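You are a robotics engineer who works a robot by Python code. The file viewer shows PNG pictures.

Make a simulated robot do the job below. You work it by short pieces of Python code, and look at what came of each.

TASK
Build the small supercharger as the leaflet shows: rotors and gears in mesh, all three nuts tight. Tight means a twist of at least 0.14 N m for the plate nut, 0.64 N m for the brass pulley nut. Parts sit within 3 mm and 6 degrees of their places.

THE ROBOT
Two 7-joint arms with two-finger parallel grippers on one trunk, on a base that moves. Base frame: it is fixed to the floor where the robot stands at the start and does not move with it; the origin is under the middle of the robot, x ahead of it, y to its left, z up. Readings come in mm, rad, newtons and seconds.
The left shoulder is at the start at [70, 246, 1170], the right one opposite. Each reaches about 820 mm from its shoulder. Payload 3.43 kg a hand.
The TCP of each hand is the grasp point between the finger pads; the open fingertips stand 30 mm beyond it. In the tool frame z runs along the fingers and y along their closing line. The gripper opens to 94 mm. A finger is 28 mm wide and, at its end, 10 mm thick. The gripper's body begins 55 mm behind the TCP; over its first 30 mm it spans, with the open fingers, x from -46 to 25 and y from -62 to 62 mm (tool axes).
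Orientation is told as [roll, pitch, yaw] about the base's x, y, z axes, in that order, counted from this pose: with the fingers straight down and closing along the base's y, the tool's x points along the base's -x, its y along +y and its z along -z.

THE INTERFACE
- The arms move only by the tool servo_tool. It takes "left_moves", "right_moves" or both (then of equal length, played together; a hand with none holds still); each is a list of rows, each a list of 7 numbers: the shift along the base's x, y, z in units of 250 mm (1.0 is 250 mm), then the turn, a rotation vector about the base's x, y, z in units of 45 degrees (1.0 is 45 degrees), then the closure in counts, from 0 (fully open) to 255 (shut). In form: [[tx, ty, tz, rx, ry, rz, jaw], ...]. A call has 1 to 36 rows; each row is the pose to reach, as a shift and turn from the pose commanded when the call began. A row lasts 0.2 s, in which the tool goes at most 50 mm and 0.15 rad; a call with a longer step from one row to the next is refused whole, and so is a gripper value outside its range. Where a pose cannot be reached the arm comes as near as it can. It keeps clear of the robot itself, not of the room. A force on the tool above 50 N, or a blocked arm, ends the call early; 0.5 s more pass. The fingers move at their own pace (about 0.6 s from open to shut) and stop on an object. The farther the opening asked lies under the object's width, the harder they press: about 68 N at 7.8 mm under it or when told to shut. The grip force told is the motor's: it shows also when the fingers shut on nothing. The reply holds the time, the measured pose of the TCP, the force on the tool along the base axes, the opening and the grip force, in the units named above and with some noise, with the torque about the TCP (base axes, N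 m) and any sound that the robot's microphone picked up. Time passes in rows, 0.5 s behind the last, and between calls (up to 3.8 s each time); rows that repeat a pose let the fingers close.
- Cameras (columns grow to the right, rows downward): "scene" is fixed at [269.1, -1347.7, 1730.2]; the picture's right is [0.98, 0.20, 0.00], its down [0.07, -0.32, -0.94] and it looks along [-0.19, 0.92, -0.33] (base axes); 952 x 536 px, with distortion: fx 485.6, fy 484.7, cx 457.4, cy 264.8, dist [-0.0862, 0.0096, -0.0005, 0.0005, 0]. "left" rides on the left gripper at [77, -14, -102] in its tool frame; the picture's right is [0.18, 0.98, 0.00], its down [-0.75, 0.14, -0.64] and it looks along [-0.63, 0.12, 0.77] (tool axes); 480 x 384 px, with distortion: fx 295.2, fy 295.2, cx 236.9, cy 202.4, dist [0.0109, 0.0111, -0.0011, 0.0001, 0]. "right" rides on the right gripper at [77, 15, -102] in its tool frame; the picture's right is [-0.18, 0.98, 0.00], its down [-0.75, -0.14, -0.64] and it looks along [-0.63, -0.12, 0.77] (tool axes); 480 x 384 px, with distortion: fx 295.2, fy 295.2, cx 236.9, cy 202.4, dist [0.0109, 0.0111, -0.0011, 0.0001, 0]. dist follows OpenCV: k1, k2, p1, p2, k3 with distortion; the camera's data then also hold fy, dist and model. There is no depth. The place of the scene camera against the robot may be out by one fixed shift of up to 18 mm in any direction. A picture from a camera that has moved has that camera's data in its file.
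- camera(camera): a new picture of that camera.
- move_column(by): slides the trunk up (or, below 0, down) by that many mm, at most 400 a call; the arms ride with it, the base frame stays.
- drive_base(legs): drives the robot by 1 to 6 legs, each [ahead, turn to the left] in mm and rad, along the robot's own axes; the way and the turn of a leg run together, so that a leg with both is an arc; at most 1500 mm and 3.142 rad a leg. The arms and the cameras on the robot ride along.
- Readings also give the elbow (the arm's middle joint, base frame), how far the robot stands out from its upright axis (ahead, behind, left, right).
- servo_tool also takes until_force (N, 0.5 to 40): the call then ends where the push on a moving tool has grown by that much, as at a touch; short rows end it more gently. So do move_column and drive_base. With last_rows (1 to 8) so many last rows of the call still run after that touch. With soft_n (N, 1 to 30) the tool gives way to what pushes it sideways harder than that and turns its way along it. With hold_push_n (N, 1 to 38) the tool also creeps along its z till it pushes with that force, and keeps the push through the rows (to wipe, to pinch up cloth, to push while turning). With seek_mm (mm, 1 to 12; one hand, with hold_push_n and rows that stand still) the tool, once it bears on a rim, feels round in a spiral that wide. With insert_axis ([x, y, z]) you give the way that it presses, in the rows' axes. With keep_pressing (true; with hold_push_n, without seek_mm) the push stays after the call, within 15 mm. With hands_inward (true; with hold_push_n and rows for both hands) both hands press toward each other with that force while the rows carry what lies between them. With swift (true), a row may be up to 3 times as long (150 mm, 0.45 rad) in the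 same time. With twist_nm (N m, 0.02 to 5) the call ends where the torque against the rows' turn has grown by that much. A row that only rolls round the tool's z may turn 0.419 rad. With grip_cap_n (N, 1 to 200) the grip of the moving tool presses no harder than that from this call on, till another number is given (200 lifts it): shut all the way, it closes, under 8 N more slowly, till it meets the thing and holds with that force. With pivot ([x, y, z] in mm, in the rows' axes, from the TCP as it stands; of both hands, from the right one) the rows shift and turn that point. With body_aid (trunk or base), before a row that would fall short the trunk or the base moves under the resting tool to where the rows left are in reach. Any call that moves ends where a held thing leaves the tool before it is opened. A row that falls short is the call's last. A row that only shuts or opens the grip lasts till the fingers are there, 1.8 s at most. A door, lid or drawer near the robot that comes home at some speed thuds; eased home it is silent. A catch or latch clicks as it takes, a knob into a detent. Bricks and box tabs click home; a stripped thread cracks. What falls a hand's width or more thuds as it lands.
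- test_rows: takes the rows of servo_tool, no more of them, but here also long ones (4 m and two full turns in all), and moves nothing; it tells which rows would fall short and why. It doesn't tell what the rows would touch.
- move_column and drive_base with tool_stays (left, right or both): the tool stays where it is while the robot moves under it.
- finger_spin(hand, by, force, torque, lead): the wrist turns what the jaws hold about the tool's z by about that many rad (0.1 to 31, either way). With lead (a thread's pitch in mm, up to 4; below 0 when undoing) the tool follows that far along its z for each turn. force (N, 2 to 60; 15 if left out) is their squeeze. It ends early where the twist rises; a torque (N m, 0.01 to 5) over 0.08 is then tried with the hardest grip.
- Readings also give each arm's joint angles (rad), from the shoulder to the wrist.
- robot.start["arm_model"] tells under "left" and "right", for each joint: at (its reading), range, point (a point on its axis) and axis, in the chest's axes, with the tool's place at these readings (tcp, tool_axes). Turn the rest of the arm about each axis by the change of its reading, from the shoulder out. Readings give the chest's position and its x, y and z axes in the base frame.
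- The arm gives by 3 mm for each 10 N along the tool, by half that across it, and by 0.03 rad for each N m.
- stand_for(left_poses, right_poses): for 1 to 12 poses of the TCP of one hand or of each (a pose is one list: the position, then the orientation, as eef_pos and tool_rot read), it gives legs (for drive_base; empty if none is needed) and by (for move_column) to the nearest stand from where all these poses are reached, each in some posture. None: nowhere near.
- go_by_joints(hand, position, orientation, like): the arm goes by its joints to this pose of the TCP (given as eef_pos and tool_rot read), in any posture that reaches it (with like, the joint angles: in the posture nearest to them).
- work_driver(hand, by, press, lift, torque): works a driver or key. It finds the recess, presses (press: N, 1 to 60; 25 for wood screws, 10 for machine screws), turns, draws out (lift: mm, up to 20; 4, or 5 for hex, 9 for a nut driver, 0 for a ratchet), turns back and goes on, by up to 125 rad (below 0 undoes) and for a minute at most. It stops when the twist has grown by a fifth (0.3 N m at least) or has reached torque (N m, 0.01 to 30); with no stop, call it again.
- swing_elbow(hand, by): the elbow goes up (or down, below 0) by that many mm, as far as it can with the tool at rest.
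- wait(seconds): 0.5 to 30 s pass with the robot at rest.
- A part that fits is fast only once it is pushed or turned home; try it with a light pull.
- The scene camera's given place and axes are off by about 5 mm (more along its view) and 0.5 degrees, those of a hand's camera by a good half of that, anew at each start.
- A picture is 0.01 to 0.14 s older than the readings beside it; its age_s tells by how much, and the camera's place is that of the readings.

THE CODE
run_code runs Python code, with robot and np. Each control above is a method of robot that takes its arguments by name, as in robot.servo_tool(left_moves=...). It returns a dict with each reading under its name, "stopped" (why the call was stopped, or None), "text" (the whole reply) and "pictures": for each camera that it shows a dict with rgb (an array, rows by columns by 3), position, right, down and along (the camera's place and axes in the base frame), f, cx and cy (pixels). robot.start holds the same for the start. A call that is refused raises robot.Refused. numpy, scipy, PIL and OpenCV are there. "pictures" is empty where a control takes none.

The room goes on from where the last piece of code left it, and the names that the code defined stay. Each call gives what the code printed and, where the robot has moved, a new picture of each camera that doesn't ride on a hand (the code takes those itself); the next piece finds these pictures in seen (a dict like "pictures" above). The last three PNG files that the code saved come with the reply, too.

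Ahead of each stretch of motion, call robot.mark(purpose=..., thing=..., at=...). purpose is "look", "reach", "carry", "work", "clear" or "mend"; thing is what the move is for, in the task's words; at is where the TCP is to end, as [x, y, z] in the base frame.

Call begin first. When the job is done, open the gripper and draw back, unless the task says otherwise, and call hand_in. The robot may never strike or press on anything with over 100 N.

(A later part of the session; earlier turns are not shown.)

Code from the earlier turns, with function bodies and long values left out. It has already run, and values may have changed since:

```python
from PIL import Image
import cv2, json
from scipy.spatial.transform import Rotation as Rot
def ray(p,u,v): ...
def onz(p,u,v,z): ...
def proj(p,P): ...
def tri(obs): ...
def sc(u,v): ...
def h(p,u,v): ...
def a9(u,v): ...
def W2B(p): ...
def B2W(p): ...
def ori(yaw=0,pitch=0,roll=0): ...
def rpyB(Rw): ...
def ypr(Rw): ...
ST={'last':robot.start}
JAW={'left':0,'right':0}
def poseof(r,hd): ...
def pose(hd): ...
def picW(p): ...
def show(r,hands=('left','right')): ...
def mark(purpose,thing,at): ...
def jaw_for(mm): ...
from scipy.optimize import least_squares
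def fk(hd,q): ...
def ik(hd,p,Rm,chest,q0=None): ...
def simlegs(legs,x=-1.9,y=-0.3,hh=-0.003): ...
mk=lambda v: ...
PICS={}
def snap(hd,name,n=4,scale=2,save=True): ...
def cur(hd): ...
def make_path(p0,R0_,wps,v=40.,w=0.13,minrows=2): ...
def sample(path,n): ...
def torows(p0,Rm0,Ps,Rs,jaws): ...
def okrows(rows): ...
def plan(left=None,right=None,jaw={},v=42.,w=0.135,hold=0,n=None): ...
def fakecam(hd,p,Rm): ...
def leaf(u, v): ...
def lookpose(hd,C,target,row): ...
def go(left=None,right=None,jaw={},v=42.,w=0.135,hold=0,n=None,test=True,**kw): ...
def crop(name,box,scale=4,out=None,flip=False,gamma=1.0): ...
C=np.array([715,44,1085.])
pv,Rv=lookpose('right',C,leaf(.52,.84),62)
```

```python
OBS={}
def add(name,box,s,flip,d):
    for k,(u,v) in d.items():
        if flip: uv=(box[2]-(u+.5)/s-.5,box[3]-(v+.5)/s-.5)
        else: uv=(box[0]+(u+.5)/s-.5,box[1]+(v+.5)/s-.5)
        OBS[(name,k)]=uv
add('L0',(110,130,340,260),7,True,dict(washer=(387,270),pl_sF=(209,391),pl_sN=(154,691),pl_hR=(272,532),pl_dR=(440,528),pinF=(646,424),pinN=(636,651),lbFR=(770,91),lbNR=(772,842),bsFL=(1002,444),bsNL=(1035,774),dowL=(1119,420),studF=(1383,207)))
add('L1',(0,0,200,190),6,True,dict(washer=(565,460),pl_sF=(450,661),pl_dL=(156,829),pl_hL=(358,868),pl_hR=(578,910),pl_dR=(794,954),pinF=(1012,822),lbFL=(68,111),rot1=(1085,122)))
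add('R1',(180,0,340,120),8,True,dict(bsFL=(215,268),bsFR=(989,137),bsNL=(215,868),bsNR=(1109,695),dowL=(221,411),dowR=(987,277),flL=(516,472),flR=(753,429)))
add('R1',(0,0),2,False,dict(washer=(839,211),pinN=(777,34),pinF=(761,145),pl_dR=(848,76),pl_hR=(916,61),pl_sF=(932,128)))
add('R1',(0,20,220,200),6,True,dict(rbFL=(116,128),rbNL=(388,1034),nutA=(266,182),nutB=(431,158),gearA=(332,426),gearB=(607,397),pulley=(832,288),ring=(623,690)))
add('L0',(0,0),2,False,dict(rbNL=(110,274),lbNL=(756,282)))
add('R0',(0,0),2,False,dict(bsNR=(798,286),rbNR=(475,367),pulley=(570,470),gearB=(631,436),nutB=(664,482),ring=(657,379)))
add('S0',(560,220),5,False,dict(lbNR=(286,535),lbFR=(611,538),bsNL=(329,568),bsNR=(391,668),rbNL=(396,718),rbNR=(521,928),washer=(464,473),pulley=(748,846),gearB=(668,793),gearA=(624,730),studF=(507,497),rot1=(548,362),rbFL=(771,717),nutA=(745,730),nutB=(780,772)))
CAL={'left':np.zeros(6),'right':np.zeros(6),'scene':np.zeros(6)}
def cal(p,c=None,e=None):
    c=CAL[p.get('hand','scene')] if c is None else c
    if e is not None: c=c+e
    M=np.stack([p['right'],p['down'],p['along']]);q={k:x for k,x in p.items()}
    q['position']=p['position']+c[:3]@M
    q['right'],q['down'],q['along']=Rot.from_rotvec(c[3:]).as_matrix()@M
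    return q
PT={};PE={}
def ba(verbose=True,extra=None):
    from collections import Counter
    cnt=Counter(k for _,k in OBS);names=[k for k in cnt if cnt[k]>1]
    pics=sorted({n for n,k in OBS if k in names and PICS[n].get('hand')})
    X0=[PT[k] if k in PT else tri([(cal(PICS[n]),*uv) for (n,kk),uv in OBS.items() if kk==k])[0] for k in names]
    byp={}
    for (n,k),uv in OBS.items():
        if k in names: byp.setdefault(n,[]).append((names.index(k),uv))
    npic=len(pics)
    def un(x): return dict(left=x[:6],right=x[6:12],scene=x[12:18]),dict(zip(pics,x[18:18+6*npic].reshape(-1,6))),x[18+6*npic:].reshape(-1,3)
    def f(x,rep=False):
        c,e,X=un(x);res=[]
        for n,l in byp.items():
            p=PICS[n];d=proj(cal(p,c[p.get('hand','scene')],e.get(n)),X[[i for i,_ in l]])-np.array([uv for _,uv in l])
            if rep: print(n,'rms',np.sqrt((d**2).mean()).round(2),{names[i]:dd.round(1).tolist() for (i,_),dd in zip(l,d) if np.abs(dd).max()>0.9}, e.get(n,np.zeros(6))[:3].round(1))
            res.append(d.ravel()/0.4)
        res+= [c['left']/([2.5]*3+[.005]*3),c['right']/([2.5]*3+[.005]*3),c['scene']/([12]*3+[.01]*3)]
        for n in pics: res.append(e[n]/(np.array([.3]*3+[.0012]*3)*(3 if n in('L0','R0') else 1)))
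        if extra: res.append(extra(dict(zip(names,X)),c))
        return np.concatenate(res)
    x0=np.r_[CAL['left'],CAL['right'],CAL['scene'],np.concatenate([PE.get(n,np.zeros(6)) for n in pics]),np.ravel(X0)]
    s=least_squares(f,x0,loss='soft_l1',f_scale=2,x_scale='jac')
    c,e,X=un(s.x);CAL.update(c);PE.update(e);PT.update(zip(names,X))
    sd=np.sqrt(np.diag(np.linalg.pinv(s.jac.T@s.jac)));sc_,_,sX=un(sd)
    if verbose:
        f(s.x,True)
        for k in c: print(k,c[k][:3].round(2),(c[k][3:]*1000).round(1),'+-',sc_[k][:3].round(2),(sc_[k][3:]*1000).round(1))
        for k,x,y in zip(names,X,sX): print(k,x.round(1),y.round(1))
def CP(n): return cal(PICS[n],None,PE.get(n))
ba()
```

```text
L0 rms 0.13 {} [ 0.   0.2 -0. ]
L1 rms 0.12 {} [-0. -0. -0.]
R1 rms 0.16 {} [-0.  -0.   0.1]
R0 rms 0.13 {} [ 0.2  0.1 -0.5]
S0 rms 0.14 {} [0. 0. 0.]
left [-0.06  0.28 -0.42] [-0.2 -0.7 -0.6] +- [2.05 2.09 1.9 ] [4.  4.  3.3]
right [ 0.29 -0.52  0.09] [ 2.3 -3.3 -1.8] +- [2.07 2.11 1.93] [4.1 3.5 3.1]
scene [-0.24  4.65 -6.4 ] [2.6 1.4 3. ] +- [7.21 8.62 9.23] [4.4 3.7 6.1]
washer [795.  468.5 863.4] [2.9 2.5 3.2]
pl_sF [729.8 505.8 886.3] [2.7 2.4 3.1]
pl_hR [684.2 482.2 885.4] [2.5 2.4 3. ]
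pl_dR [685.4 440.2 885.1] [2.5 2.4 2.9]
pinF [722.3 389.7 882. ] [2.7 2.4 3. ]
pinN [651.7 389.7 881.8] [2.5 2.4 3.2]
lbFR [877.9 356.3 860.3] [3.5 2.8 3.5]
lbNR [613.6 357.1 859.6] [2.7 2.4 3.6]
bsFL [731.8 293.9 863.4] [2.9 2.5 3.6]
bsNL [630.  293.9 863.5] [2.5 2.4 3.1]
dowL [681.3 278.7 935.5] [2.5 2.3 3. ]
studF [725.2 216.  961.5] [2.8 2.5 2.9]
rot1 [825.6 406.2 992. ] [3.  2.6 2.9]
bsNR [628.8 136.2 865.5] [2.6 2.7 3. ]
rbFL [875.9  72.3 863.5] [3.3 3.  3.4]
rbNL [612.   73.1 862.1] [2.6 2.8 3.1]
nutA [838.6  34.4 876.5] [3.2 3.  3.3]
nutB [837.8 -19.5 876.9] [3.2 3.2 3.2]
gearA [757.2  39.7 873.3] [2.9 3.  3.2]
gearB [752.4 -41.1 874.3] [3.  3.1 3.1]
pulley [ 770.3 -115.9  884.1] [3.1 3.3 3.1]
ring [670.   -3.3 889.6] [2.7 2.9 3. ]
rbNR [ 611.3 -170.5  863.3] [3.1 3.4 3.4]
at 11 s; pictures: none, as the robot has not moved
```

```python
from PIL import ImageDraw
def rect(n,c,half,z,s=8,gamma=1.0,grid=10,out=None,marks=[],p=None):
    "top view on plane z: up = +a, left = +b"
    p=p or CP(n);ha,hb=(half,half) if np.isscalar(half) else half
    A=c[0]+ha-(np.arange(int(2*ha*s))+.5)/s;B=c[1]+hb-(np.arange(int(2*hb*s))+.5)/s
    aa,bb=np.meshgrid(A,B,indexing='ij')
    uv=fproj(p,np.stack([aa.ravel(),bb.ravel(),np.full(aa.size,z)],1)).reshape(*aa.shape,2).astype(np.float32)
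    im=cv2.remap(np.asarray(p.get('f32',p['rgb']),np.float32),uv[...,0],uv[...,1],cv2.INTER_CUBIC).clip(0,255)
    im=Image.fromarray((255*(im/255)**gamma).astype(np.uint8));d=ImageDraw.Draw(im,'RGBA')
    X=lambda b:(c[1]+hb-b)*s;Y=lambda a:(c[0]+ha-a)*s
    if grid:
        for a in np.arange(np.ceil((c[0]-ha)/grid)*grid,c[0]+ha,grid): d.line([(0,Y(a)),(im.width,Y(a))],fill=(0,200,255,70));d.text((2,Y(a)),'%g'%a,fill=(0,0,255))
        for b in np.arange(np.ceil((c[1]-hb)/grid)*grid,c[1]+hb,grid): d.line([(X(b),0),(X(b),im.height)],fill=(0,200,255,70));d.text((X(b)+2,2),'%g'%b,fill=(0,0,255))
    for a,b,r_ in marks: d.ellipse([X(b+r_),Y(a+r_),X(b-r_),Y(a-r_)],outline=(0,255,0,255))
    if out: im.save(out)
    return im
def fproj(p,P):
    P=np.atleast_2d(P)-p['position'];z=P@p['along'];x=P@p['right']/z;y=P@p['down']/z
    k1,k2,p1,p2,k3=p['dist'];r2=x*x+y*y;g=1+k1*r2+k2*r2*r2
    return np.stack([p['f']*(x*g+2*p1*x*y+p2*(r2+2*x*x))+p['cx'],p['fy']*(y*g+p1*(r2+2*y*y)+2*p2*x*y)+p['cy']],1)
def hcat(ims,out):
    W=sum(i.width for i in ims);H=max(i.height for i in ims);o=Image.new('RGB',(W,H));x=0
    for i in ims:o.paste(i,(x,0));x+=i.width
    o.save(out)
for n,k,z in [('R1','dowR',935.5),('R1','dowL',935.5),('R1','flL',875),('R1','flR',875),('R1','flL',870),('R1','flR',870),('R1','bsFR',864),('L1','pl_dL',885.5),('L1','pl_hL',885.5),('L0','pl_sN',885.5)]:
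    print(k,onz(CP(n),*OBS[(n,k)],z).round(1))
rect('R1',(680,215),(70,90),935.5,7,gamma=2,out='a.png')
hcat([rect('L1',(826,406),50,z,7) for z in (925,935)],'b.png')
rect('L1',(690,490),(70,110),885.5,6,out='c.png')
```

```text
dowR [681.  150.8 935.5]
dowL [681.4 278.8 935.5]
flL [680.6 236.8 875. ]
flR [680.5 192.5 875. ]
flL [681.9 237.2 870. ]
flR [681.8 192.5 870. ]
bsFR [731.1 135.8 864. ]
pl_dL [681.5 568.2 885.5]
pl_hL [682.8 526.4 885.5]
pl_sN [637.4 502.6 885.5]
at 11 s; pictures: a.png, b.png, c.png
```

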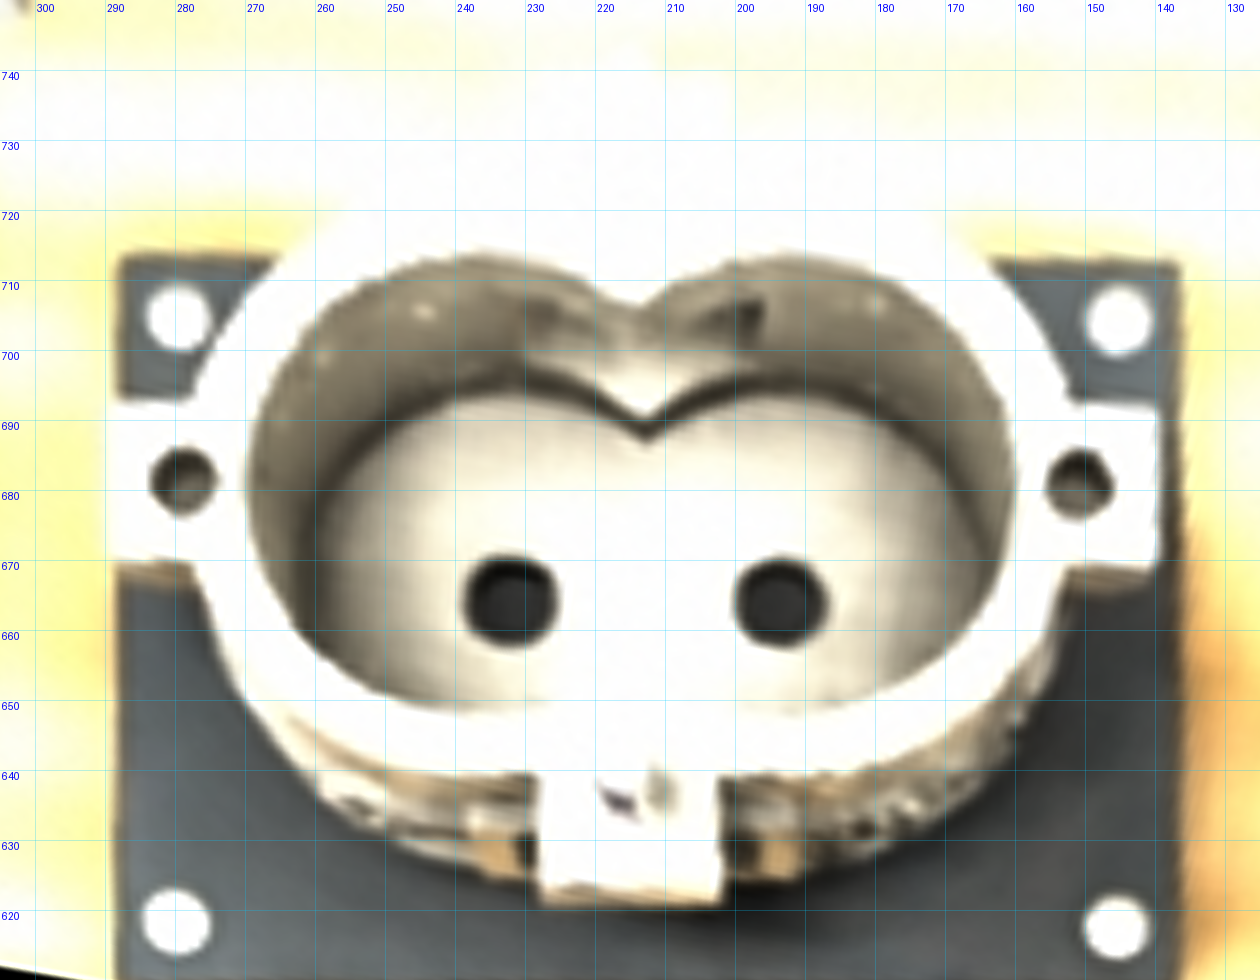

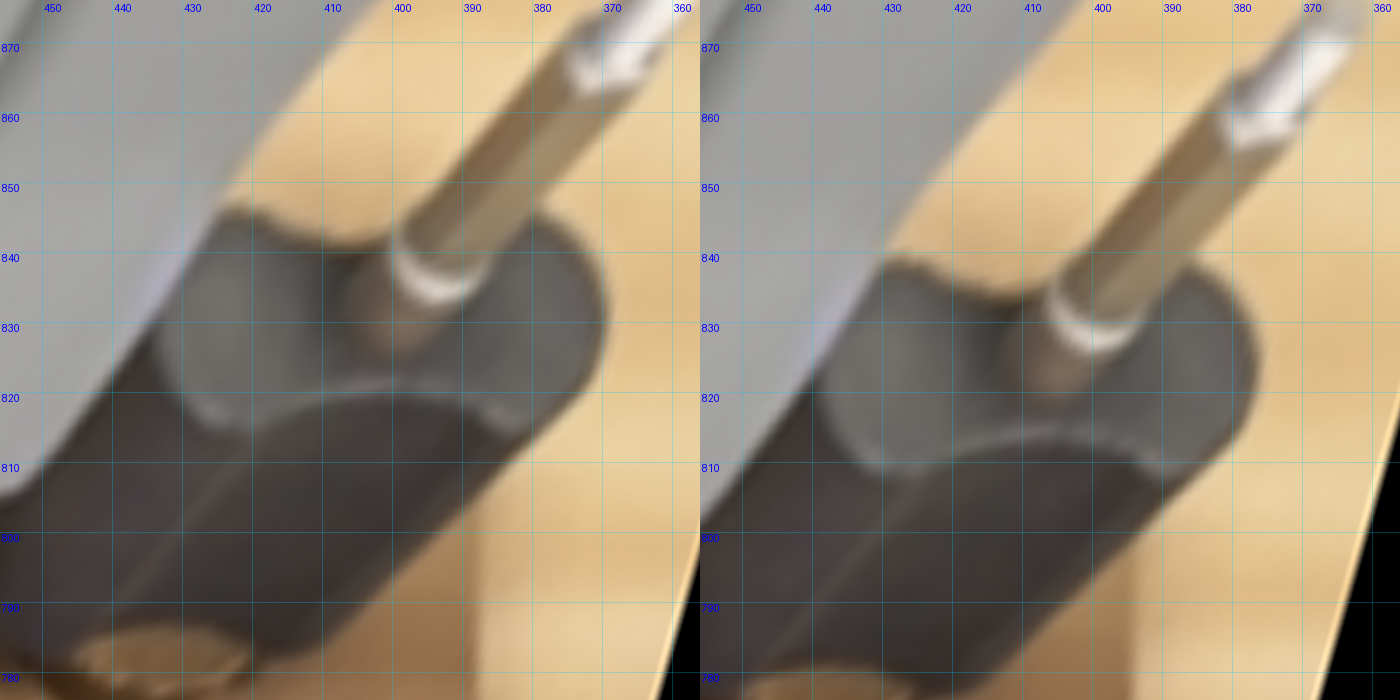

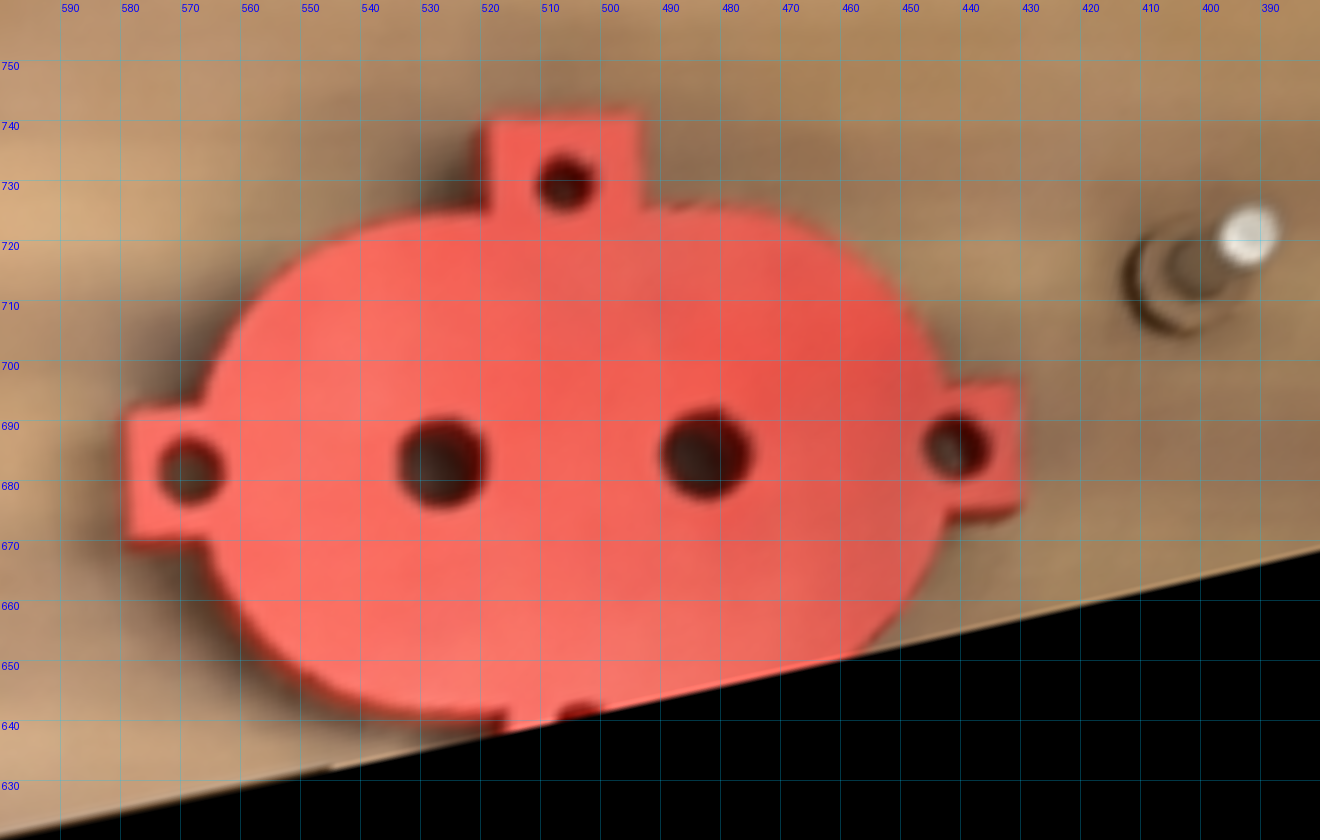

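```python
mark('reach','the rotor with the long shaft',(825.6,406.2,978))
go(left=[((825.6,406.2,1050),ori(-90))],jaw={'left':jaw_for(50)},hold=1)
snap('left','L2',8)
```

```text
t 14.1 stopped: None
  left [ 825.9  406.9 1049. ] ypr [-90.   -0.1   0.3] F [ 0.2 -0.1 -1.1] T [ 0.01 -0.01  0.  ] open 50.0 grip 0.1 q [ 2.53 -0.19 -0.05  1.51  0.55 -1.21 -1.3 ]
  > left joints allow a turn about the tool's z of: [3.316, -0.524]
at 14 s; pictures: scene, L2.png
```

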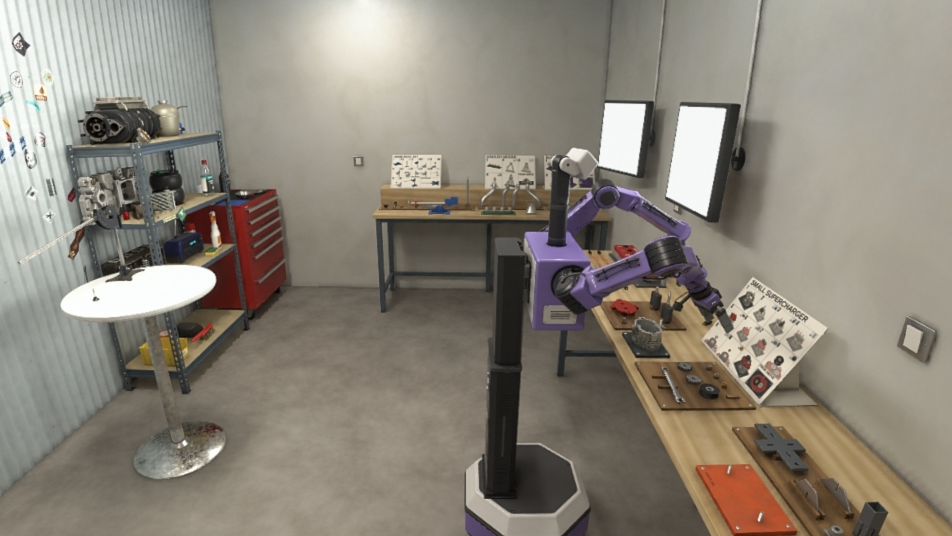

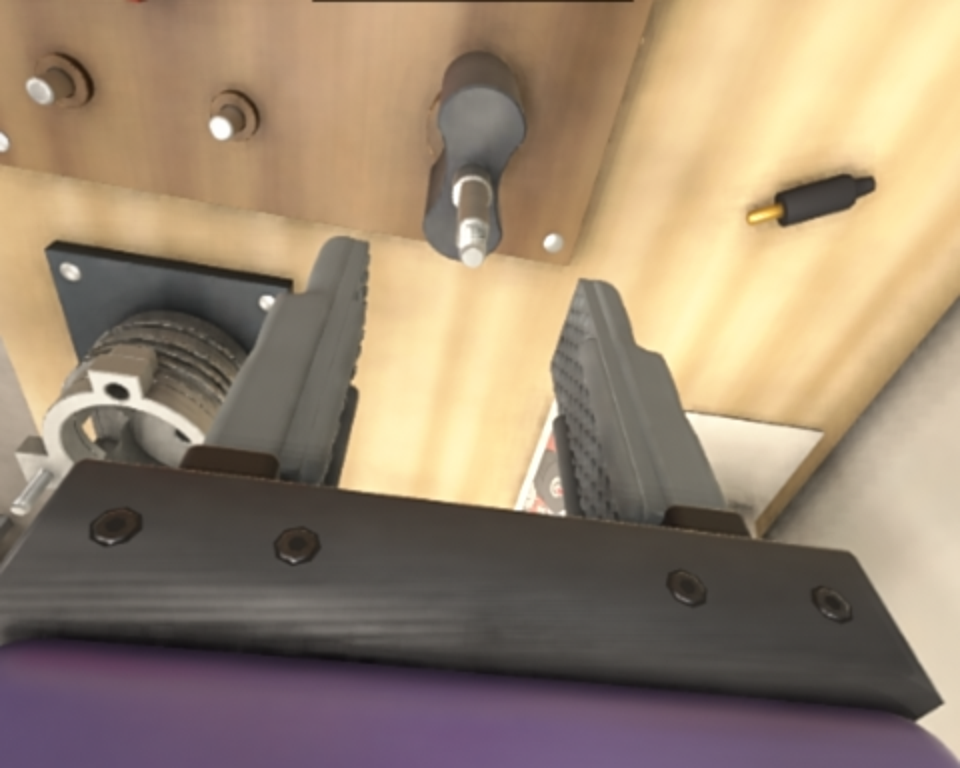

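```python
crop('L2',(190,10,300,150),8,out='a.png')
crop('L2',(0,20,150,270),5,out='b.png')
for k in ['pinN','pinF','lbFR','rot1','bsNL','bsFL','dowL']: print(k,proj(CP('L2'),PT[k]))
```

```text
pinN [[22.272 49.918]]
pinF [[112.173  67.959]]
lbFR [[274.315 124.048]]
rot1 [[233.9   128.885]]
bsNL [[ 35.166 139.092]]
bsFL [[133.517 154.435]]
dowL [[ 58.703 199.232]]
at 14 s; pictures: a.png, b.png
```

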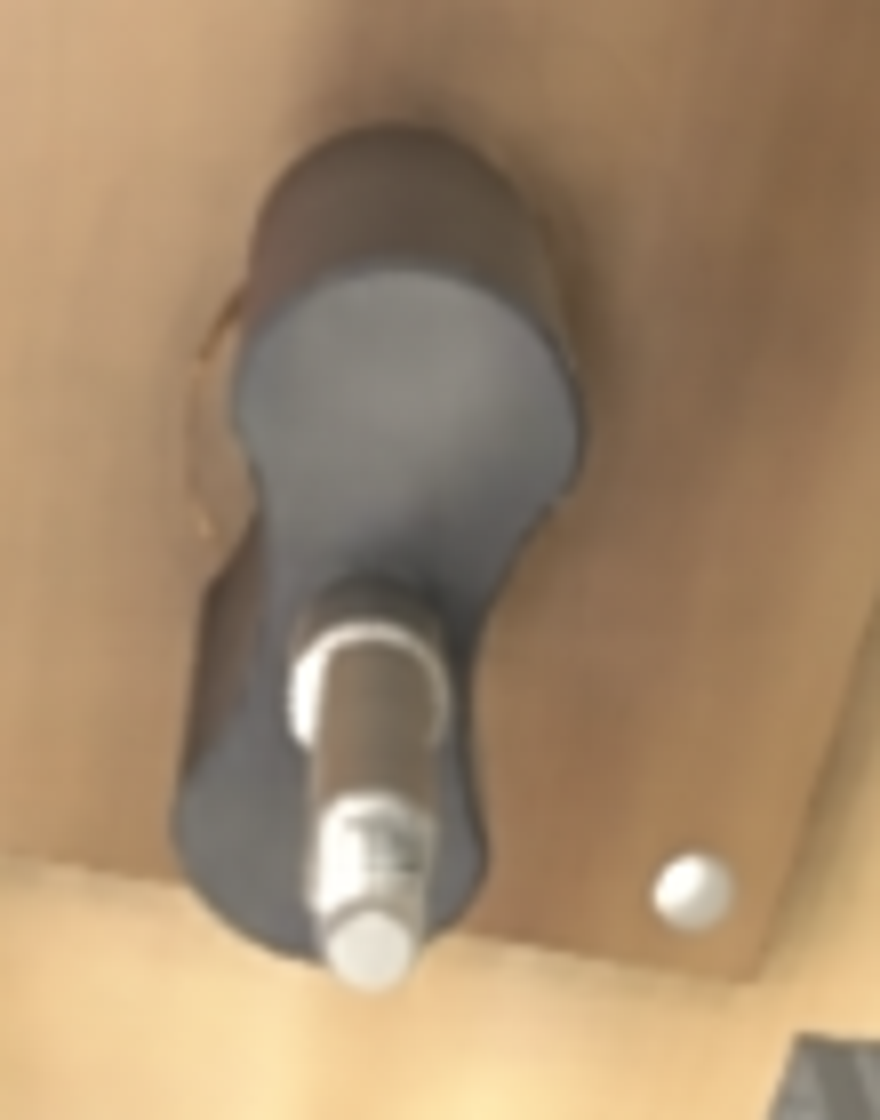

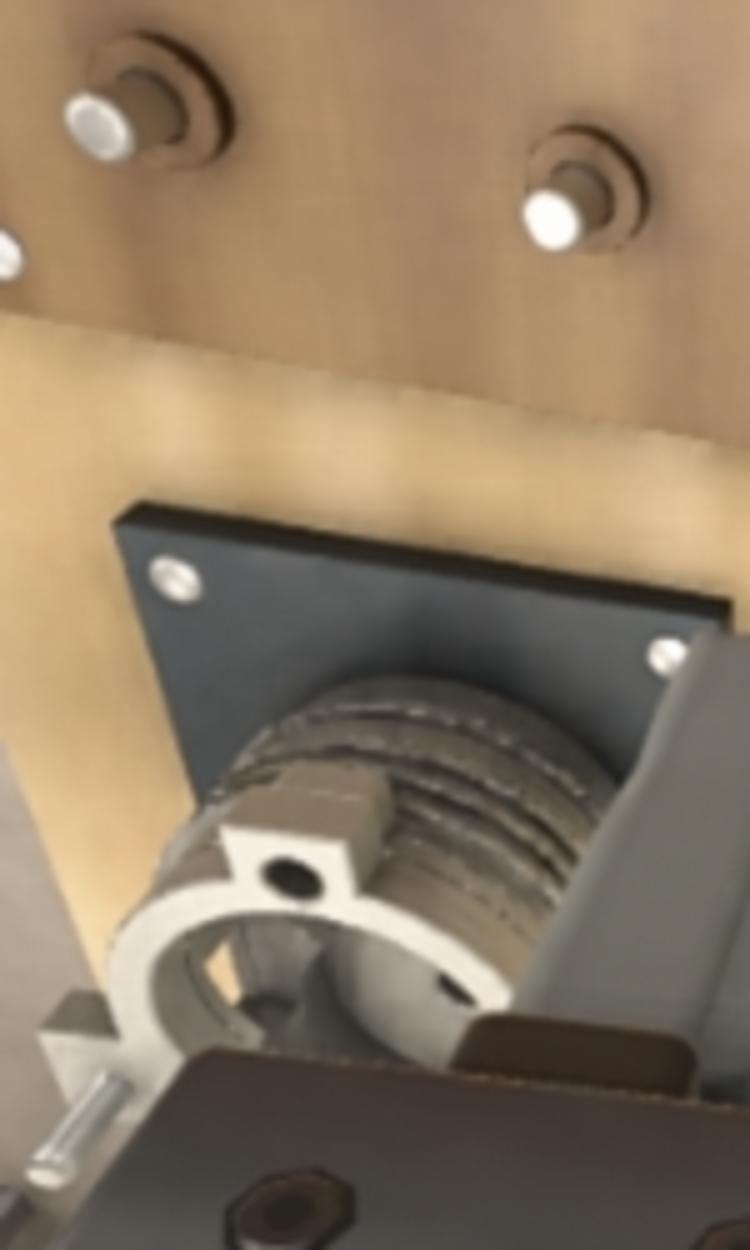

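```python
add('L2',(190,10),8,False,dict(rot1=(370,950),lbFR=(693,892)))
add('L2',(0,20),5,False,dict(pinN=(99,127),pinF=(552,219),bsNL=(175,579),bsFL=(668,655),dowL=(293,877),studN=(45,1172)))
def extra(X,c):
    r=[]
    for g in (['lbFR','lbNR','rbFL','rbNL','rbNR','lbFL','lbNL'],['bsFL','bsNL','bsNR','bsFR'],['pinF','pinN'],['pl_sF','pl_hR','pl_dR','pl_dL','pl_hL','pl_sN'],['dowL','dowR'],['studF','studN'],['gearA','gearB'],['nutA','nutB']):
        z=np.array([X[k][2] for k in g if k in X])
        if len(z)>1: r+=list((z-z.mean())/0.3)
    return np.array(r)
ba(extra=extra)
ims=[]
for n,bx in (('L1',(100,100,150,150)),('L2',(150,105,200,155)),('L2',(270,125,320,175)),('L1',(310,130,360,180))):
    ims.append(Image.fromarray(PICS[n]['rgb']).crop(bx).resize((400,400),Image.BICUBIC))
hcat(ims,'a.png')
hcat([rect('L2',(826,406),(25,42),z,9) for z in (930,935)],'b.png')
```

```text
L0 rms 0.14 {} [ 0.2 -0.   0.6]
L1 rms 0.19 {} [-0.  -0.  -0.1]
R1 rms 0.2 {} [0.  0.  0.1]
R0 rms 0.14 {} [ 0.  -0.1 -0.5]
S0 rms 0.21 {} [0. 0. 0.]
L2 rms 0.12 {} [0. 0. 0.]
left [ 1.95  0.22 -0.54] [ 5.   0.3 -0.3] +- [1.32 1.53 1.61] [2.8 3.2 2.7]
right [1.9  0.21 0.65] [ 2.2 -5.5 -3.3] +- [1.62 1.79 1.7 ] [3.3 3.  2.8]
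scene [  0.53   9.07 -12.66] [-2.   1.6 -0.6] +- [7.03 6.62 8.5 ] [3.1 3.4 4.2]
washer [796.  470.7 865.3] [1.2 0.9 2.6]
pl_sF [731.1 508.1 887.4] [1.1 0.9 2.4]
pl_hR [685.3 484.5 887.3] [0.9 0.8 2.4]
pl_dR [686.5 442.6 887.2] [0.9 0.7 2.4]
pinF [723.2 392.2 883.6] [0.8 0.7 2.4]
pinN [652.9 392.3 883.4] [0.8 0.7 2.4]
lbFR [880.9 358.6 860.6] [1.2 1.1 2.7]
lbNR [614.9 359.8 860.6] [1.1 0.9 2.7]
bsFL [733.3 296.8 863.7] [0.9 0.8 2.5]
bsNL [631.7 296.6 863.7] [0.9 0.8 2.5]
dowL [682.9 281.5 935.2] [0.9 0.8 2.3]
studF [727.6 218.  960.8] [1.7 1.1 2.7]
rot1 [828.6 405.9 991.4] [1.1 1.  2.5]
bsNR [630.7 138.8 863.7] [1.1 1.2 2.5]
rbFL [879.2  74.6 860.7] [1.8 1.6 2.7]
rbNL [613.7  75.5 860.7] [1.2 1.4 2.7]
nutA [841.4  36.5 874.2] [1.8 1.7 2.8]
nutB [840.7 -17.6 874.2] [1.9 1.8 2.8]
gearA [759.4  42.  871.6] [1.5 1.6 2.7]
gearB [754.9 -39.3 871.6] [1.7 1.8 2.7]
pulley [ 772.8 -114.4  881.3] [1.8 2.1 2.7]
ring [672.   -1.2 887.5] [1.5 1.6 2.7]
rbNR [ 613.  -169.   860.7] [1.9 2.2 2.7]
at 14 s; pictures: a.png, b.png
```

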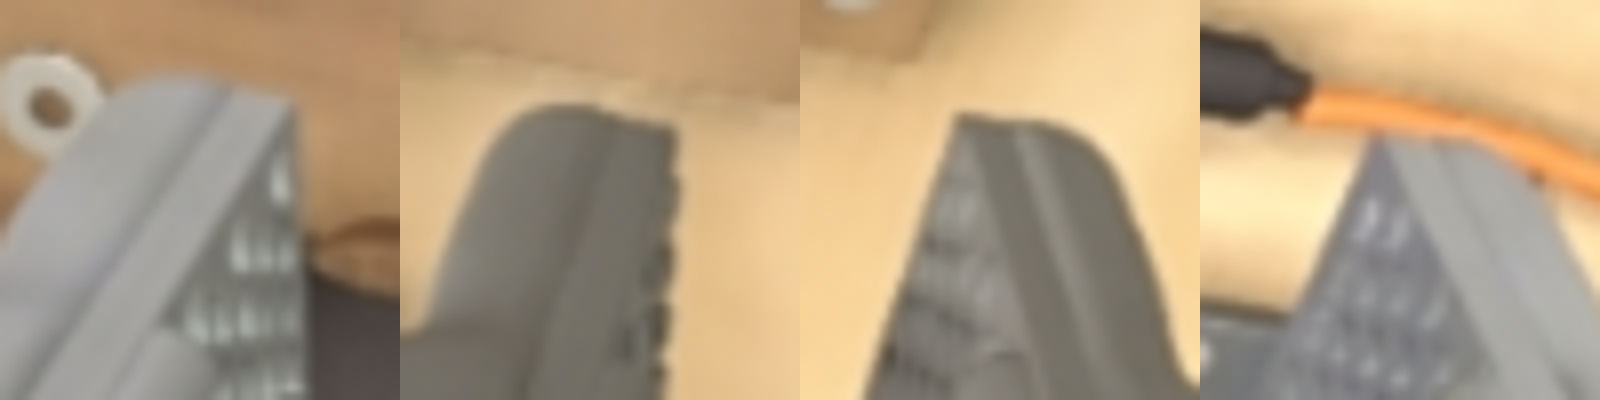

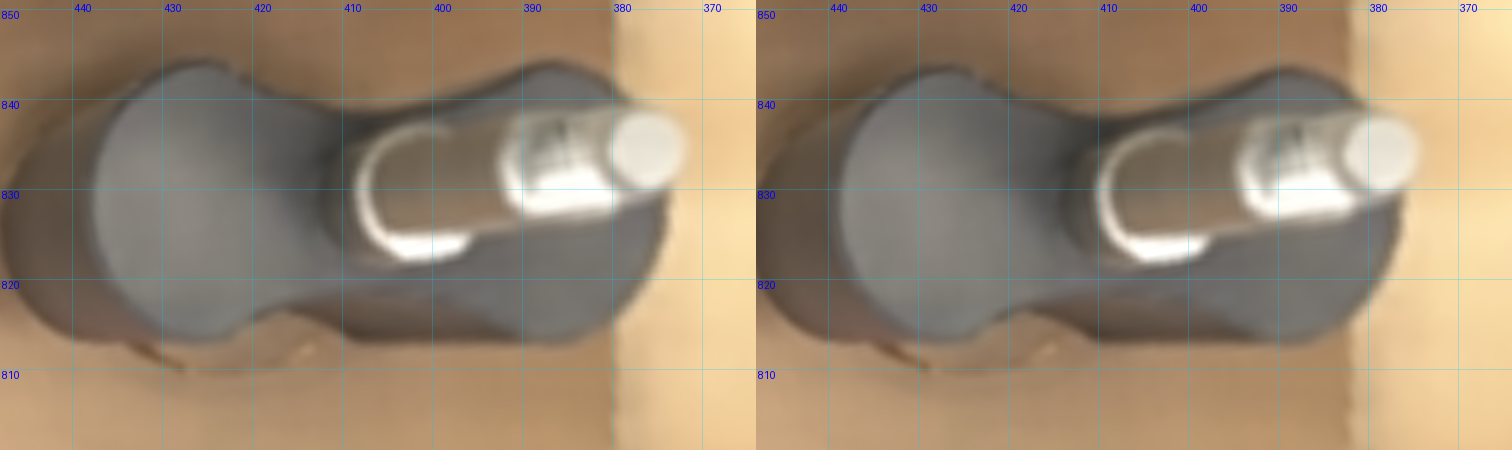

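```python
CAM={'left':(np.array([77,-14,-102.]),None),'right':(np.array([77,15,-102.]),None)}
def orth(M):
    U,_,Vt=np.linalg.svd(M);return U@Vt
CAM['left']=(np.array([77,-14.4,-102.]),orth(np.array([[0.183,0.983,0],[-0.754,0.1405,-0.642],[-0.631,0.1175,0.767]])))
CAM['right']=(np.array([77,14.6,-102.]),orth(np.array([[-0.183,0.983,0],[-0.754,-0.1405,-0.642],[-0.631,-0.1175,0.767]])))
def toolcam(hd,c=None): return cal(dict(fakecam(hd,np.zeros(3),np.eye(3)),hand=hd),c)
tc=toolcam('left');print(tc['position'])
FC={'left':[((136.7,112.2),-47),((331.4,145.8),47),((184.2,120.4),-25),((289.3,138.7),25)]}
for uv,y in FC['left']: print(y,onz(tc,*uv,30).round(2))
def hp(n):
    "hand pose from a picture's (averaged) camera pose"
    p=PICS[n];hd=p['hand'];Rm=np.stack([p['right'],p['down'],p['along']]).T@CAM[hd][1]
    return p['position']-Rm@CAM[hd][0],Rm
for n in ['L1','L2','R4']: print(n,hp(n)[0],ypr(hp(n)[1]))
ps=[robot.camera(camera='left')['pictures']['left'] for i in range(4)]
for p in ps: print(p['position'],p['along'],p['rgb'][50,50])
print(robot.start['pictures'].keys(), ST['last']['pictures'].keys())
```

```text
[  77.528  -12.512 -102.555]
-47 [ 12.9  -48.02  30.  ]
47 [12.84 48.05 30.  ]
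-25 [ 12.94 -26.01  30.  ]
25 [12.82 25.98 30.  ]
L1 [ 648.273  643.574 1197.062] [1.08  0.109 0.058]
L2 [ 826.963  406.115 1050.03 ] [-89.887  -0.12    0.353]
R4 [ 836.866   45.757 1045.341] [12.92  34.787 -7.499]
[ 715.6  616.5 1152.1] [ 0.231 -0.598 -0.767] [143 113  83]
[ 715.6  616.5 1152.1] [ 0.231 -0.598 -0.767] [139 109  79]
[ 715.6  616.5 1152.1] [ 0.231 -0.598 -0.767] [150 118  87]
[ 715.6  616.5 1152.1] [ 0.231 -0.598 -0.767] [140 110  81]
dict_keys(['scene', 'right', 'left']) dict_keys([])
at 14 s; pictures: none, as the robot has not moved
```

```python
snap('right','tmp',1,save=False)
print(PICS['tmp']['position'],PICS['R4']['position'],PICS['tmp']['along'],PICS['R4']['along'])
print(hp('tmp')[0],ypr(hp('tmp')[1]),pose('right')[0],ypr(pose('right')[1]))
snap('left','tmp',1,save=False)
print(hp('tmp')[0],ypr(hp('tmp')[1]),pose('left')[0],ypr(pose('left')[1]))
for hd in ('left','right'):
    PICS['tmp']=dict(picW(robot.start['pictures'][hd]),hand=hd)
    print(hp('tmp')[0],ypr(hp('tmp')[1]),poseof(robot.start,hd)[0],ypr(poseof(robot.start,hd)[1]),hp('L0' if hd=='left' else 'R0')[0])
print(ST['last']['text'])
```

```text
[ 713.968   45.614 1083.1  ] [ 713.84    46.042 1082.9  ] [ 0.968  0.    -0.252] [ 0.968 -0.    -0.252]
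[ 836.976   45.36  1045.484] [12.93  34.761 -7.491] [ 836.075   44.188 1046.4  ] [12.976 34.721 -7.563]
[ 826.963  406.115 1050.03 ] [-89.887  -0.12    0.353] [ 825.899  406.865 1049.   ] [-89.985  -0.057   0.344]
[ 456.891  367.825 1199.242] [-9.939  0.105 -0.001] [ 457.607  367.724 1198.5  ] [-9.943  0.057  0.115] [ 456.891  367.825 1199.242]
[ 350.49   -77.715 1243.322] [-10.132  -0.056   0.006] [ 349.644  -76.985 1245.1  ] [-10.172  -0.      0.115] [ 350.49   -77.715 1243.322]
t: 14.1
left_eef_pos: [742.7, 544.1, 1049.0]
left_tool_rot: [0.006, 0.001, -1.396]
left_wrist_force: [0.2, -0.1, -1.1]
left_ft_torque: [0.01, -0.01, 0.0]
left_opening: 50.0
left_gripper_force: 0.1
left_joint angles: [2.532, -0.19, -0.054, 1.511, 0.548, -1.206, -1.304]
left_elbow: [447.8, 478.8, 1386.4]
right_eef_pos: [815.7, 188.7, 1046.4]
right_tool_rot: [-0.132, -0.606, 0.401]
right_wrist_force: [-0.2, 0.7, 0.7]
right_ft_torque: [0.0, -0.01, -0.02]
right_opening: 94.0
right_gripper_force: 0.2
right_joint angles: [2.382, 0.609, 0.747, 1.977, 1.148, 1.012, -2.225]
right_elbow: [562.7, -103.7, 1337.7]
left joints allow a turn about the tool's z of: [3.316, -0.524]
trunk travel left (down, up): [-750.0, 90.0]
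robot x, y, heading: [230.1, 236.9, 0.194]
stands out: [610.0, 272.0, 310.0, 473.0]
chest position: [233.1, 237.4, 1171.2]
chest axes: [[0.9815, 0.1915, -0.0001], [-0.1915, 0.9815, 0.0002], [0.0002, -0.0002, 1.0]]
at 14 s; pictures: none, as the robot has not moved
```

```python
eef=np.array([(627.5,186.9,1244.6),(897.6,53.5,1172.7),(869.3,54.0,1112.5),(835.9,44.6,1046.2)])
tg=[lookpose('right',np.array([770,54,1185.]),leaf(.5,.27),62)[0],np.array([869.199,54.465,1112.234]),np.array([836.746,44.465,1047.93])]
print(tg[0])
cam=np.array([hp(n)[0] for n in ['R1','R2','R3','R4']])
cm=[eef[0]]
for i in range(3): cm.append(cm[-1]+tg[i]-eef[i])
cm=np.array(cm)
print('eef-cmd\n',eef-cm,'\ncam-cmd\n',cam-cm,'\ncam-eef\n',cam-eef)
for n in ['R1','R2','R3','R4']: print(ypr(hp(n)[1]))
```

```text
[ 898.125   53.741 1173.596]
eef-cmd
 [[ 0.     0.     0.   ]
 [-0.525 -0.241 -0.896]
 [-0.424 -0.706 -0.63 ]
 [-1.27  -0.571 -2.36 ]] 
cam-cmd
 [[ 1.234 -0.969 -0.658]
 [ 0.305  0.3   -1.598]
 [ 0.453 -0.638 -1.997]
 [-0.304  0.586 -3.219]] 
cam-eef
 [[ 1.234 -0.969 -0.658]
 [ 0.83   0.541 -0.703]
 [ 0.877  0.067 -1.367]
 [ 0.966  1.157 -0.859]]
[ 0.887 -0.034  0.051]
[ 15.204  46.083 -11.114]
[13.679 39.814 -8.651]
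[12.92  34.787 -7.499]
at 14 s; pictures: none, as the robot has not moved
```

```python
def cur(hd):
    PICS['_c']=dict(picW(robot.camera(camera=hd)['pictures'][hd]),hand=hd)
    p,Rm=hp('_c');return p,orth(Rm)
def plan(left=None,right=None,jaw={},v=42.,w=0.135,hold=0,n=None,jfrac=0.7,endjaw={}):
    T={k:x for k,x in (('left',left),('right',right)) if x is not None}
    C={hd:cur(hd) for hd in T}
    paths={hd:make_path(*C[hd],wp,v,w) for hd,wp in T.items()}
    n=n or max(2,int(np.ceil(max(p[2][-1] for p in paths.values())+1.5)))
    while True:
        out={}
        for hd in T:
            Ps,Rs,u=sample(paths[hd],n); j1=jaw.get(hd,JAW[hd])
            js=JAW[hd]+(j1-JAW[hd])*np.clip(u/jfrac,0,1)
            rows=torows(*C[hd],Ps,Rs,js); rows=rows+[list(rows[-1]) for i in range(hold)]
            if endjaw: rows.append(rows[-1][:6]+[float(endjaw.get(hd,j1))])
            out[hd+'_moves']=rows
        if all(okrows(x) for x in out.values()): return out
        n+=1
def go(left=None,right=None,jaw={},v=42.,w=0.135,hold=0,n=None,test=True,jfrac=0.7,endjaw={},**kw):
    out=plan(left,right,jaw,v,w,hold,n,jfrac,endjaw)
    if test:
        t=robot.test_rows(**out)
        if 'every row is in reach' not in t['text']:
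            raise RuntimeError('TEST: '+t['text'])
    r=robot.servo_tool(**out,**kw); JAW.update(jaw)
    if not r['stopped']: JAW.update(endjaw)
    show(r,[k[:-6] for k in out])
    for k in out: p,Rm=cur(k[:-6]);print('   cam-pose',k[:-6],p.round(1),ypr(Rm).round(2))
    return r
def grip(hd,j,rows=1,**kw):
    r=robot.servo_tool(**{hd+'_moves':[[0,0,0,0,0,0,float(j)]]*rows},**kw);JAW[hd]=j;show(r,[hd]);return r
mark('reach','the rotor with the long shaft',(828.6,405.9,977))
go(left=[((828.6,405.9,977),ori(-90))],jaw={'left':jaw_for(30)},v=25,hold=1,endjaw={'left':255})
snap('left','L3',6)
```

```text
t 16.0 stopped: None
  left [827.9 406.5 977.3] ypr [-89.9   0.1  -0.2] F [0.5 0.  0.6] T [ 0.02 -0.03 -0.01] open 8.5 grip 68.2 q [ 2.39 -0.2  -0.06  1.52  0.53 -1.04 -1.38]
  > left joints allow a turn about the tool's z of: [2.618, -0.698]
   cam-pose left [828.5 405.7 976.7] [-89.87  -0.03  -0.14]
at 16 s; pictures: scene, L3.png
```

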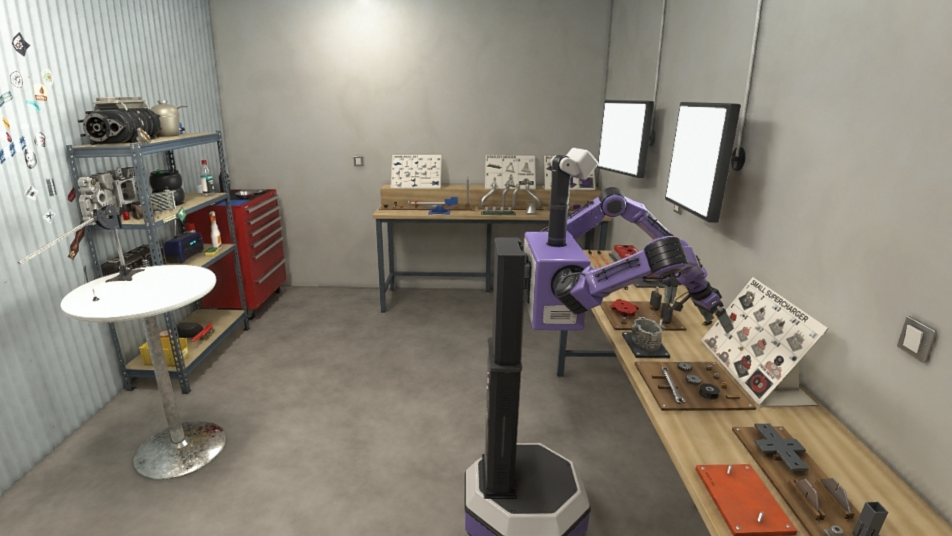

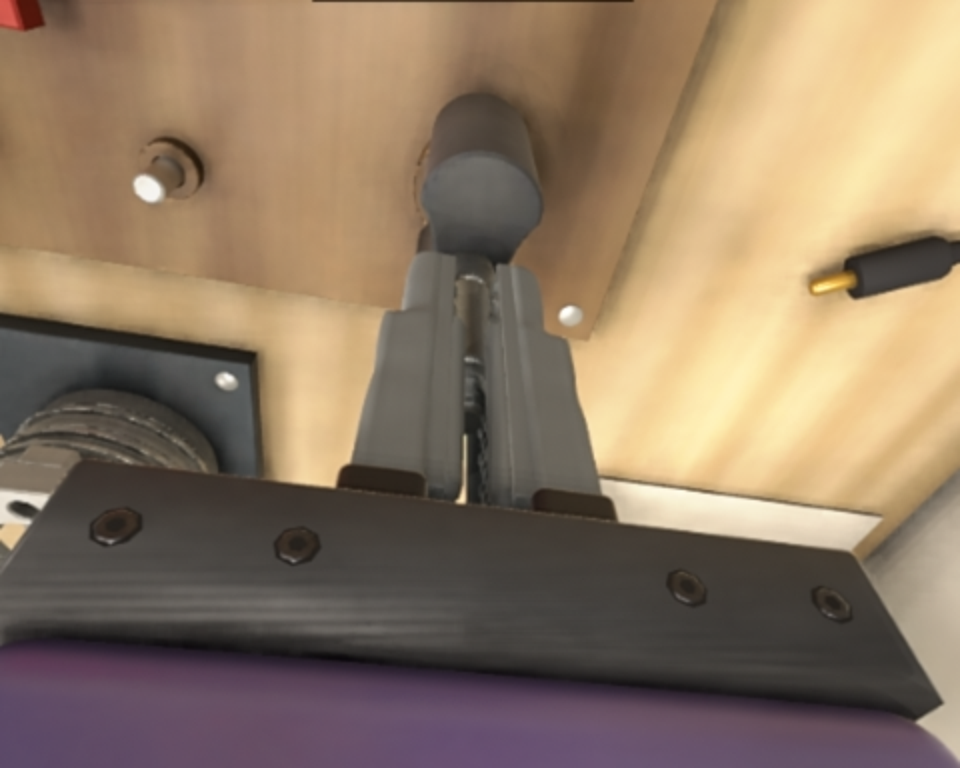

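```python
MASK={}
def preview(hd,p,Rm,pts,out='a.png',base=None):
    im=Image.fromarray(PICS[base or ('R1' if hd=='right' else 'L1')]['rgb']//2).resize((960,768));d=ImageDraw.Draw(im)
    c=cal(dict(fakecam(hd,np.array(p,float),Rm),hand=hd))
    for k,P in pts.items():
        u,v=fproj(c,np.array(P,float))[0]*2;d.ellipse([u-4,v-4,u+4,v+4],fill=(255,255,0));d.text((u+6,v-5),k,fill=(0,255,0))
    im.save(out)
pts={k:PT[k] for k in ['dowL','studF','studN','nutA','nutB','gearA','gearB','pulley','ring','bsNR'] if k in PT};pts['dowR']=(682.7,153.5,935);pts['top']=(683,239,1020);pts['studN']=(637,217.5,961)
preview('right',(715,20,1045),ori(95,22),pts)
print(robot.test_rows(**plan(right=[((715,20,1045),ori(95,22))]))['text'])
```

```text
right hand would fall short: row 6, 7, 8, 9, 10, 11, 12, 13 (row 6: joint 7 at its end (1 is at the shoulder); short by 12.0 mm and 0.157 rad; another posture of the arm reaches the last pose; with body_aid the robot looks for a place from which the rows are in reach)
at 16 s; pictures: scene, a.png
```

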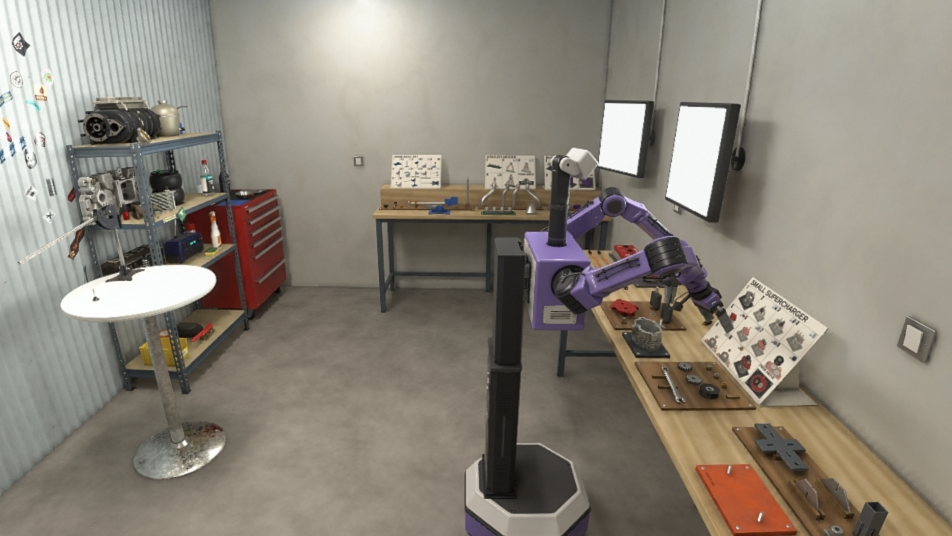

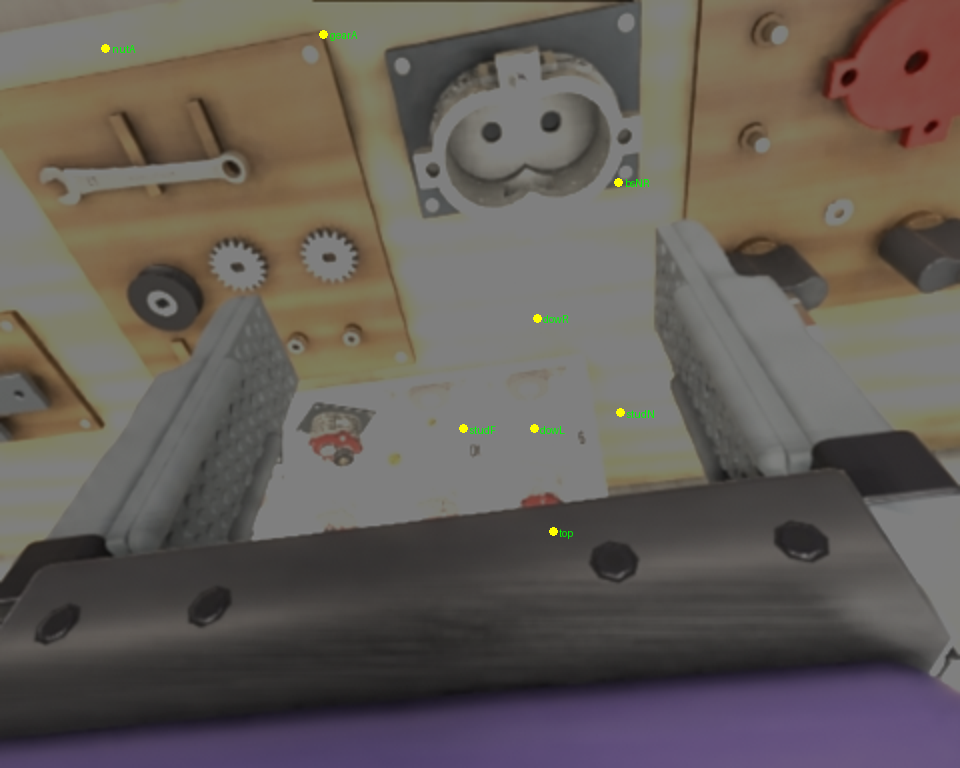

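```python
def test(hd,wps):
    p0,Rm0=cur(hd)
    rows=torows(p0,Rm0,[np.array(w[0],float) for w in wps],[w[1] for w in wps],[JAW[hd]]*len(wps))
    return robot.test_rows(**{hd+'_moves':rows})['text']
up=((828,406,1080),ori(-90))
print(test('left',[up,((683,239,1075),ori(-90)),((683,239,980),ori(-90))]))
print(test('left',[up]+[((828,406,1080),ori(y)) for y in (-60,-30,0,30,60,90)]))
print(test('left',[up,((683,239,1075),ori(-90))]+[((683,239,980),ori(y)) for y in (-90,-60,-30,0,30,60,90,120)]))
print(test('left',[up,((683,239,1075),ori(-90))]+[((683,239,980),ori(y)) for y in (-90,-120,-150,-180,-210,-240)]))
print(test('right',[((800,30,1045),ori(0))]+[((841,36,900),ori(y)) for y in (0,-30,-60,-90,-120,-150,-180,-210,-240,-270)]))
print(test('right',[((800,30,1045),ori(0)),((700,200,1045),ori(0))]+[((683,217,980),ori(y)) for y in (0,-30,-60,-90,-120,-150,-180,-210,-240,-270)]))
ch=np.array([270.8,193.3,1171.2])
for q0 in ([2.3,.4,.7,1.8,1.8,1.1,-2.5],[2.3,.4,.7,1.8,-1,-1.1,0],[2.3,.4,.7,1.8,0,-1.1,1],[2.3,.1,.1,1.8,-.5,-1.1,0]):
    q,e=ik('right',np.array([683,217,980.]),ori(0),ch,q0);print(q.round(2),e)
```

```text
every row is in reach
every row is in reach
every row is in reach
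every row is in reach
every row is in reach
right hand would fall short: row 9, 10, 11, 12 (row 9: joint 7 at its end (1 is at the shoulder); short by 0.0 mm and 1.693 rad; another posture of the arm reaches the last pose; with body_aid the robot looks for a place from which the rows are in reach)
[ 2.25  0.08  0.93  1.8   1.93  1.15 -2.18] 0.0007076024802571704
[ 2.46 -0.11  0.74  1.8  -0.27 -0.96  1.29] 0.002432658119699163
[ 2.49 -0.14  0.72  1.8  -0.21 -0.94  1.24] 0.0011268485285860414
[ 2.61 -0.29  0.62  1.8   0.1  -0.88  0.99] 0.002044638844117928
at 16 s; pictures: scene
```

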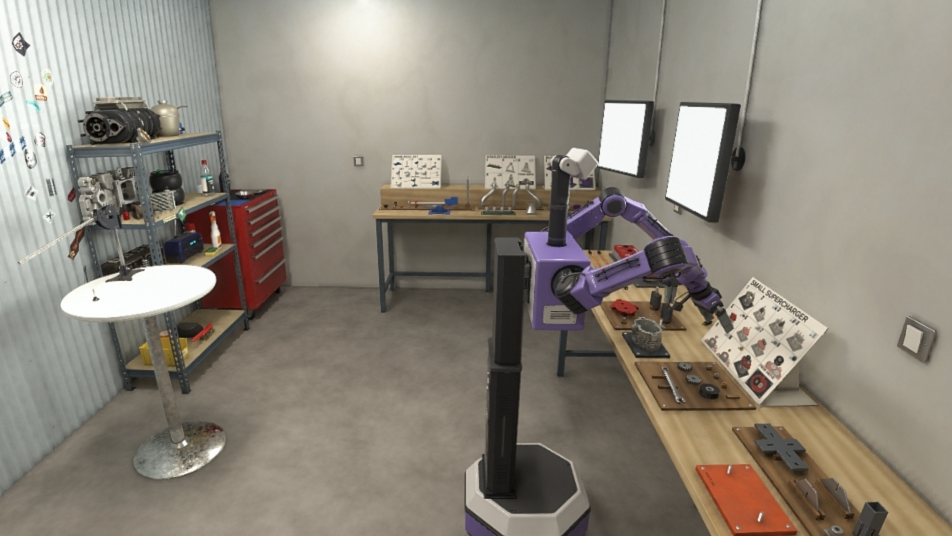

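```python
mark('carry','the rotor with the long shaft',(682.8,239.5,981))
Y=ori(-90)
go(left=[((828.6,405.8,1000),Y),((824,401,1030),Y),((770,340,1075),Y),((700,260,1078),Y),((682.8,239.5,1068),Y)],v=32,hold=2)
snap('left','L4',8)
```

```text
t 17.6 stopped: stopped in row 6 (left hand): the held thing left the tool; the commanded pose is now the measured one
  left [ 803.6  376.8 1058.8] ypr [-90.4  -0.1   0.2] F [ 0.3  0.4 -0.9] T [-0.01  0.01  0.  ] open 0.0 grip 51.7 q [ 2.63 -0.2   0.04  1.61  0.5  -1.18 -1.24]
  > left joints allow a turn about the tool's z of: [3.491, -0.524]
  > stopped in row 6 (left hand): the held thing left the tool; the commanded pose is now the measured one
   cam-pose left [ 803.7  377.  1058.5] [-90.33  -0.01   0.29]
at 18 s; pictures: scene, L4.png
```

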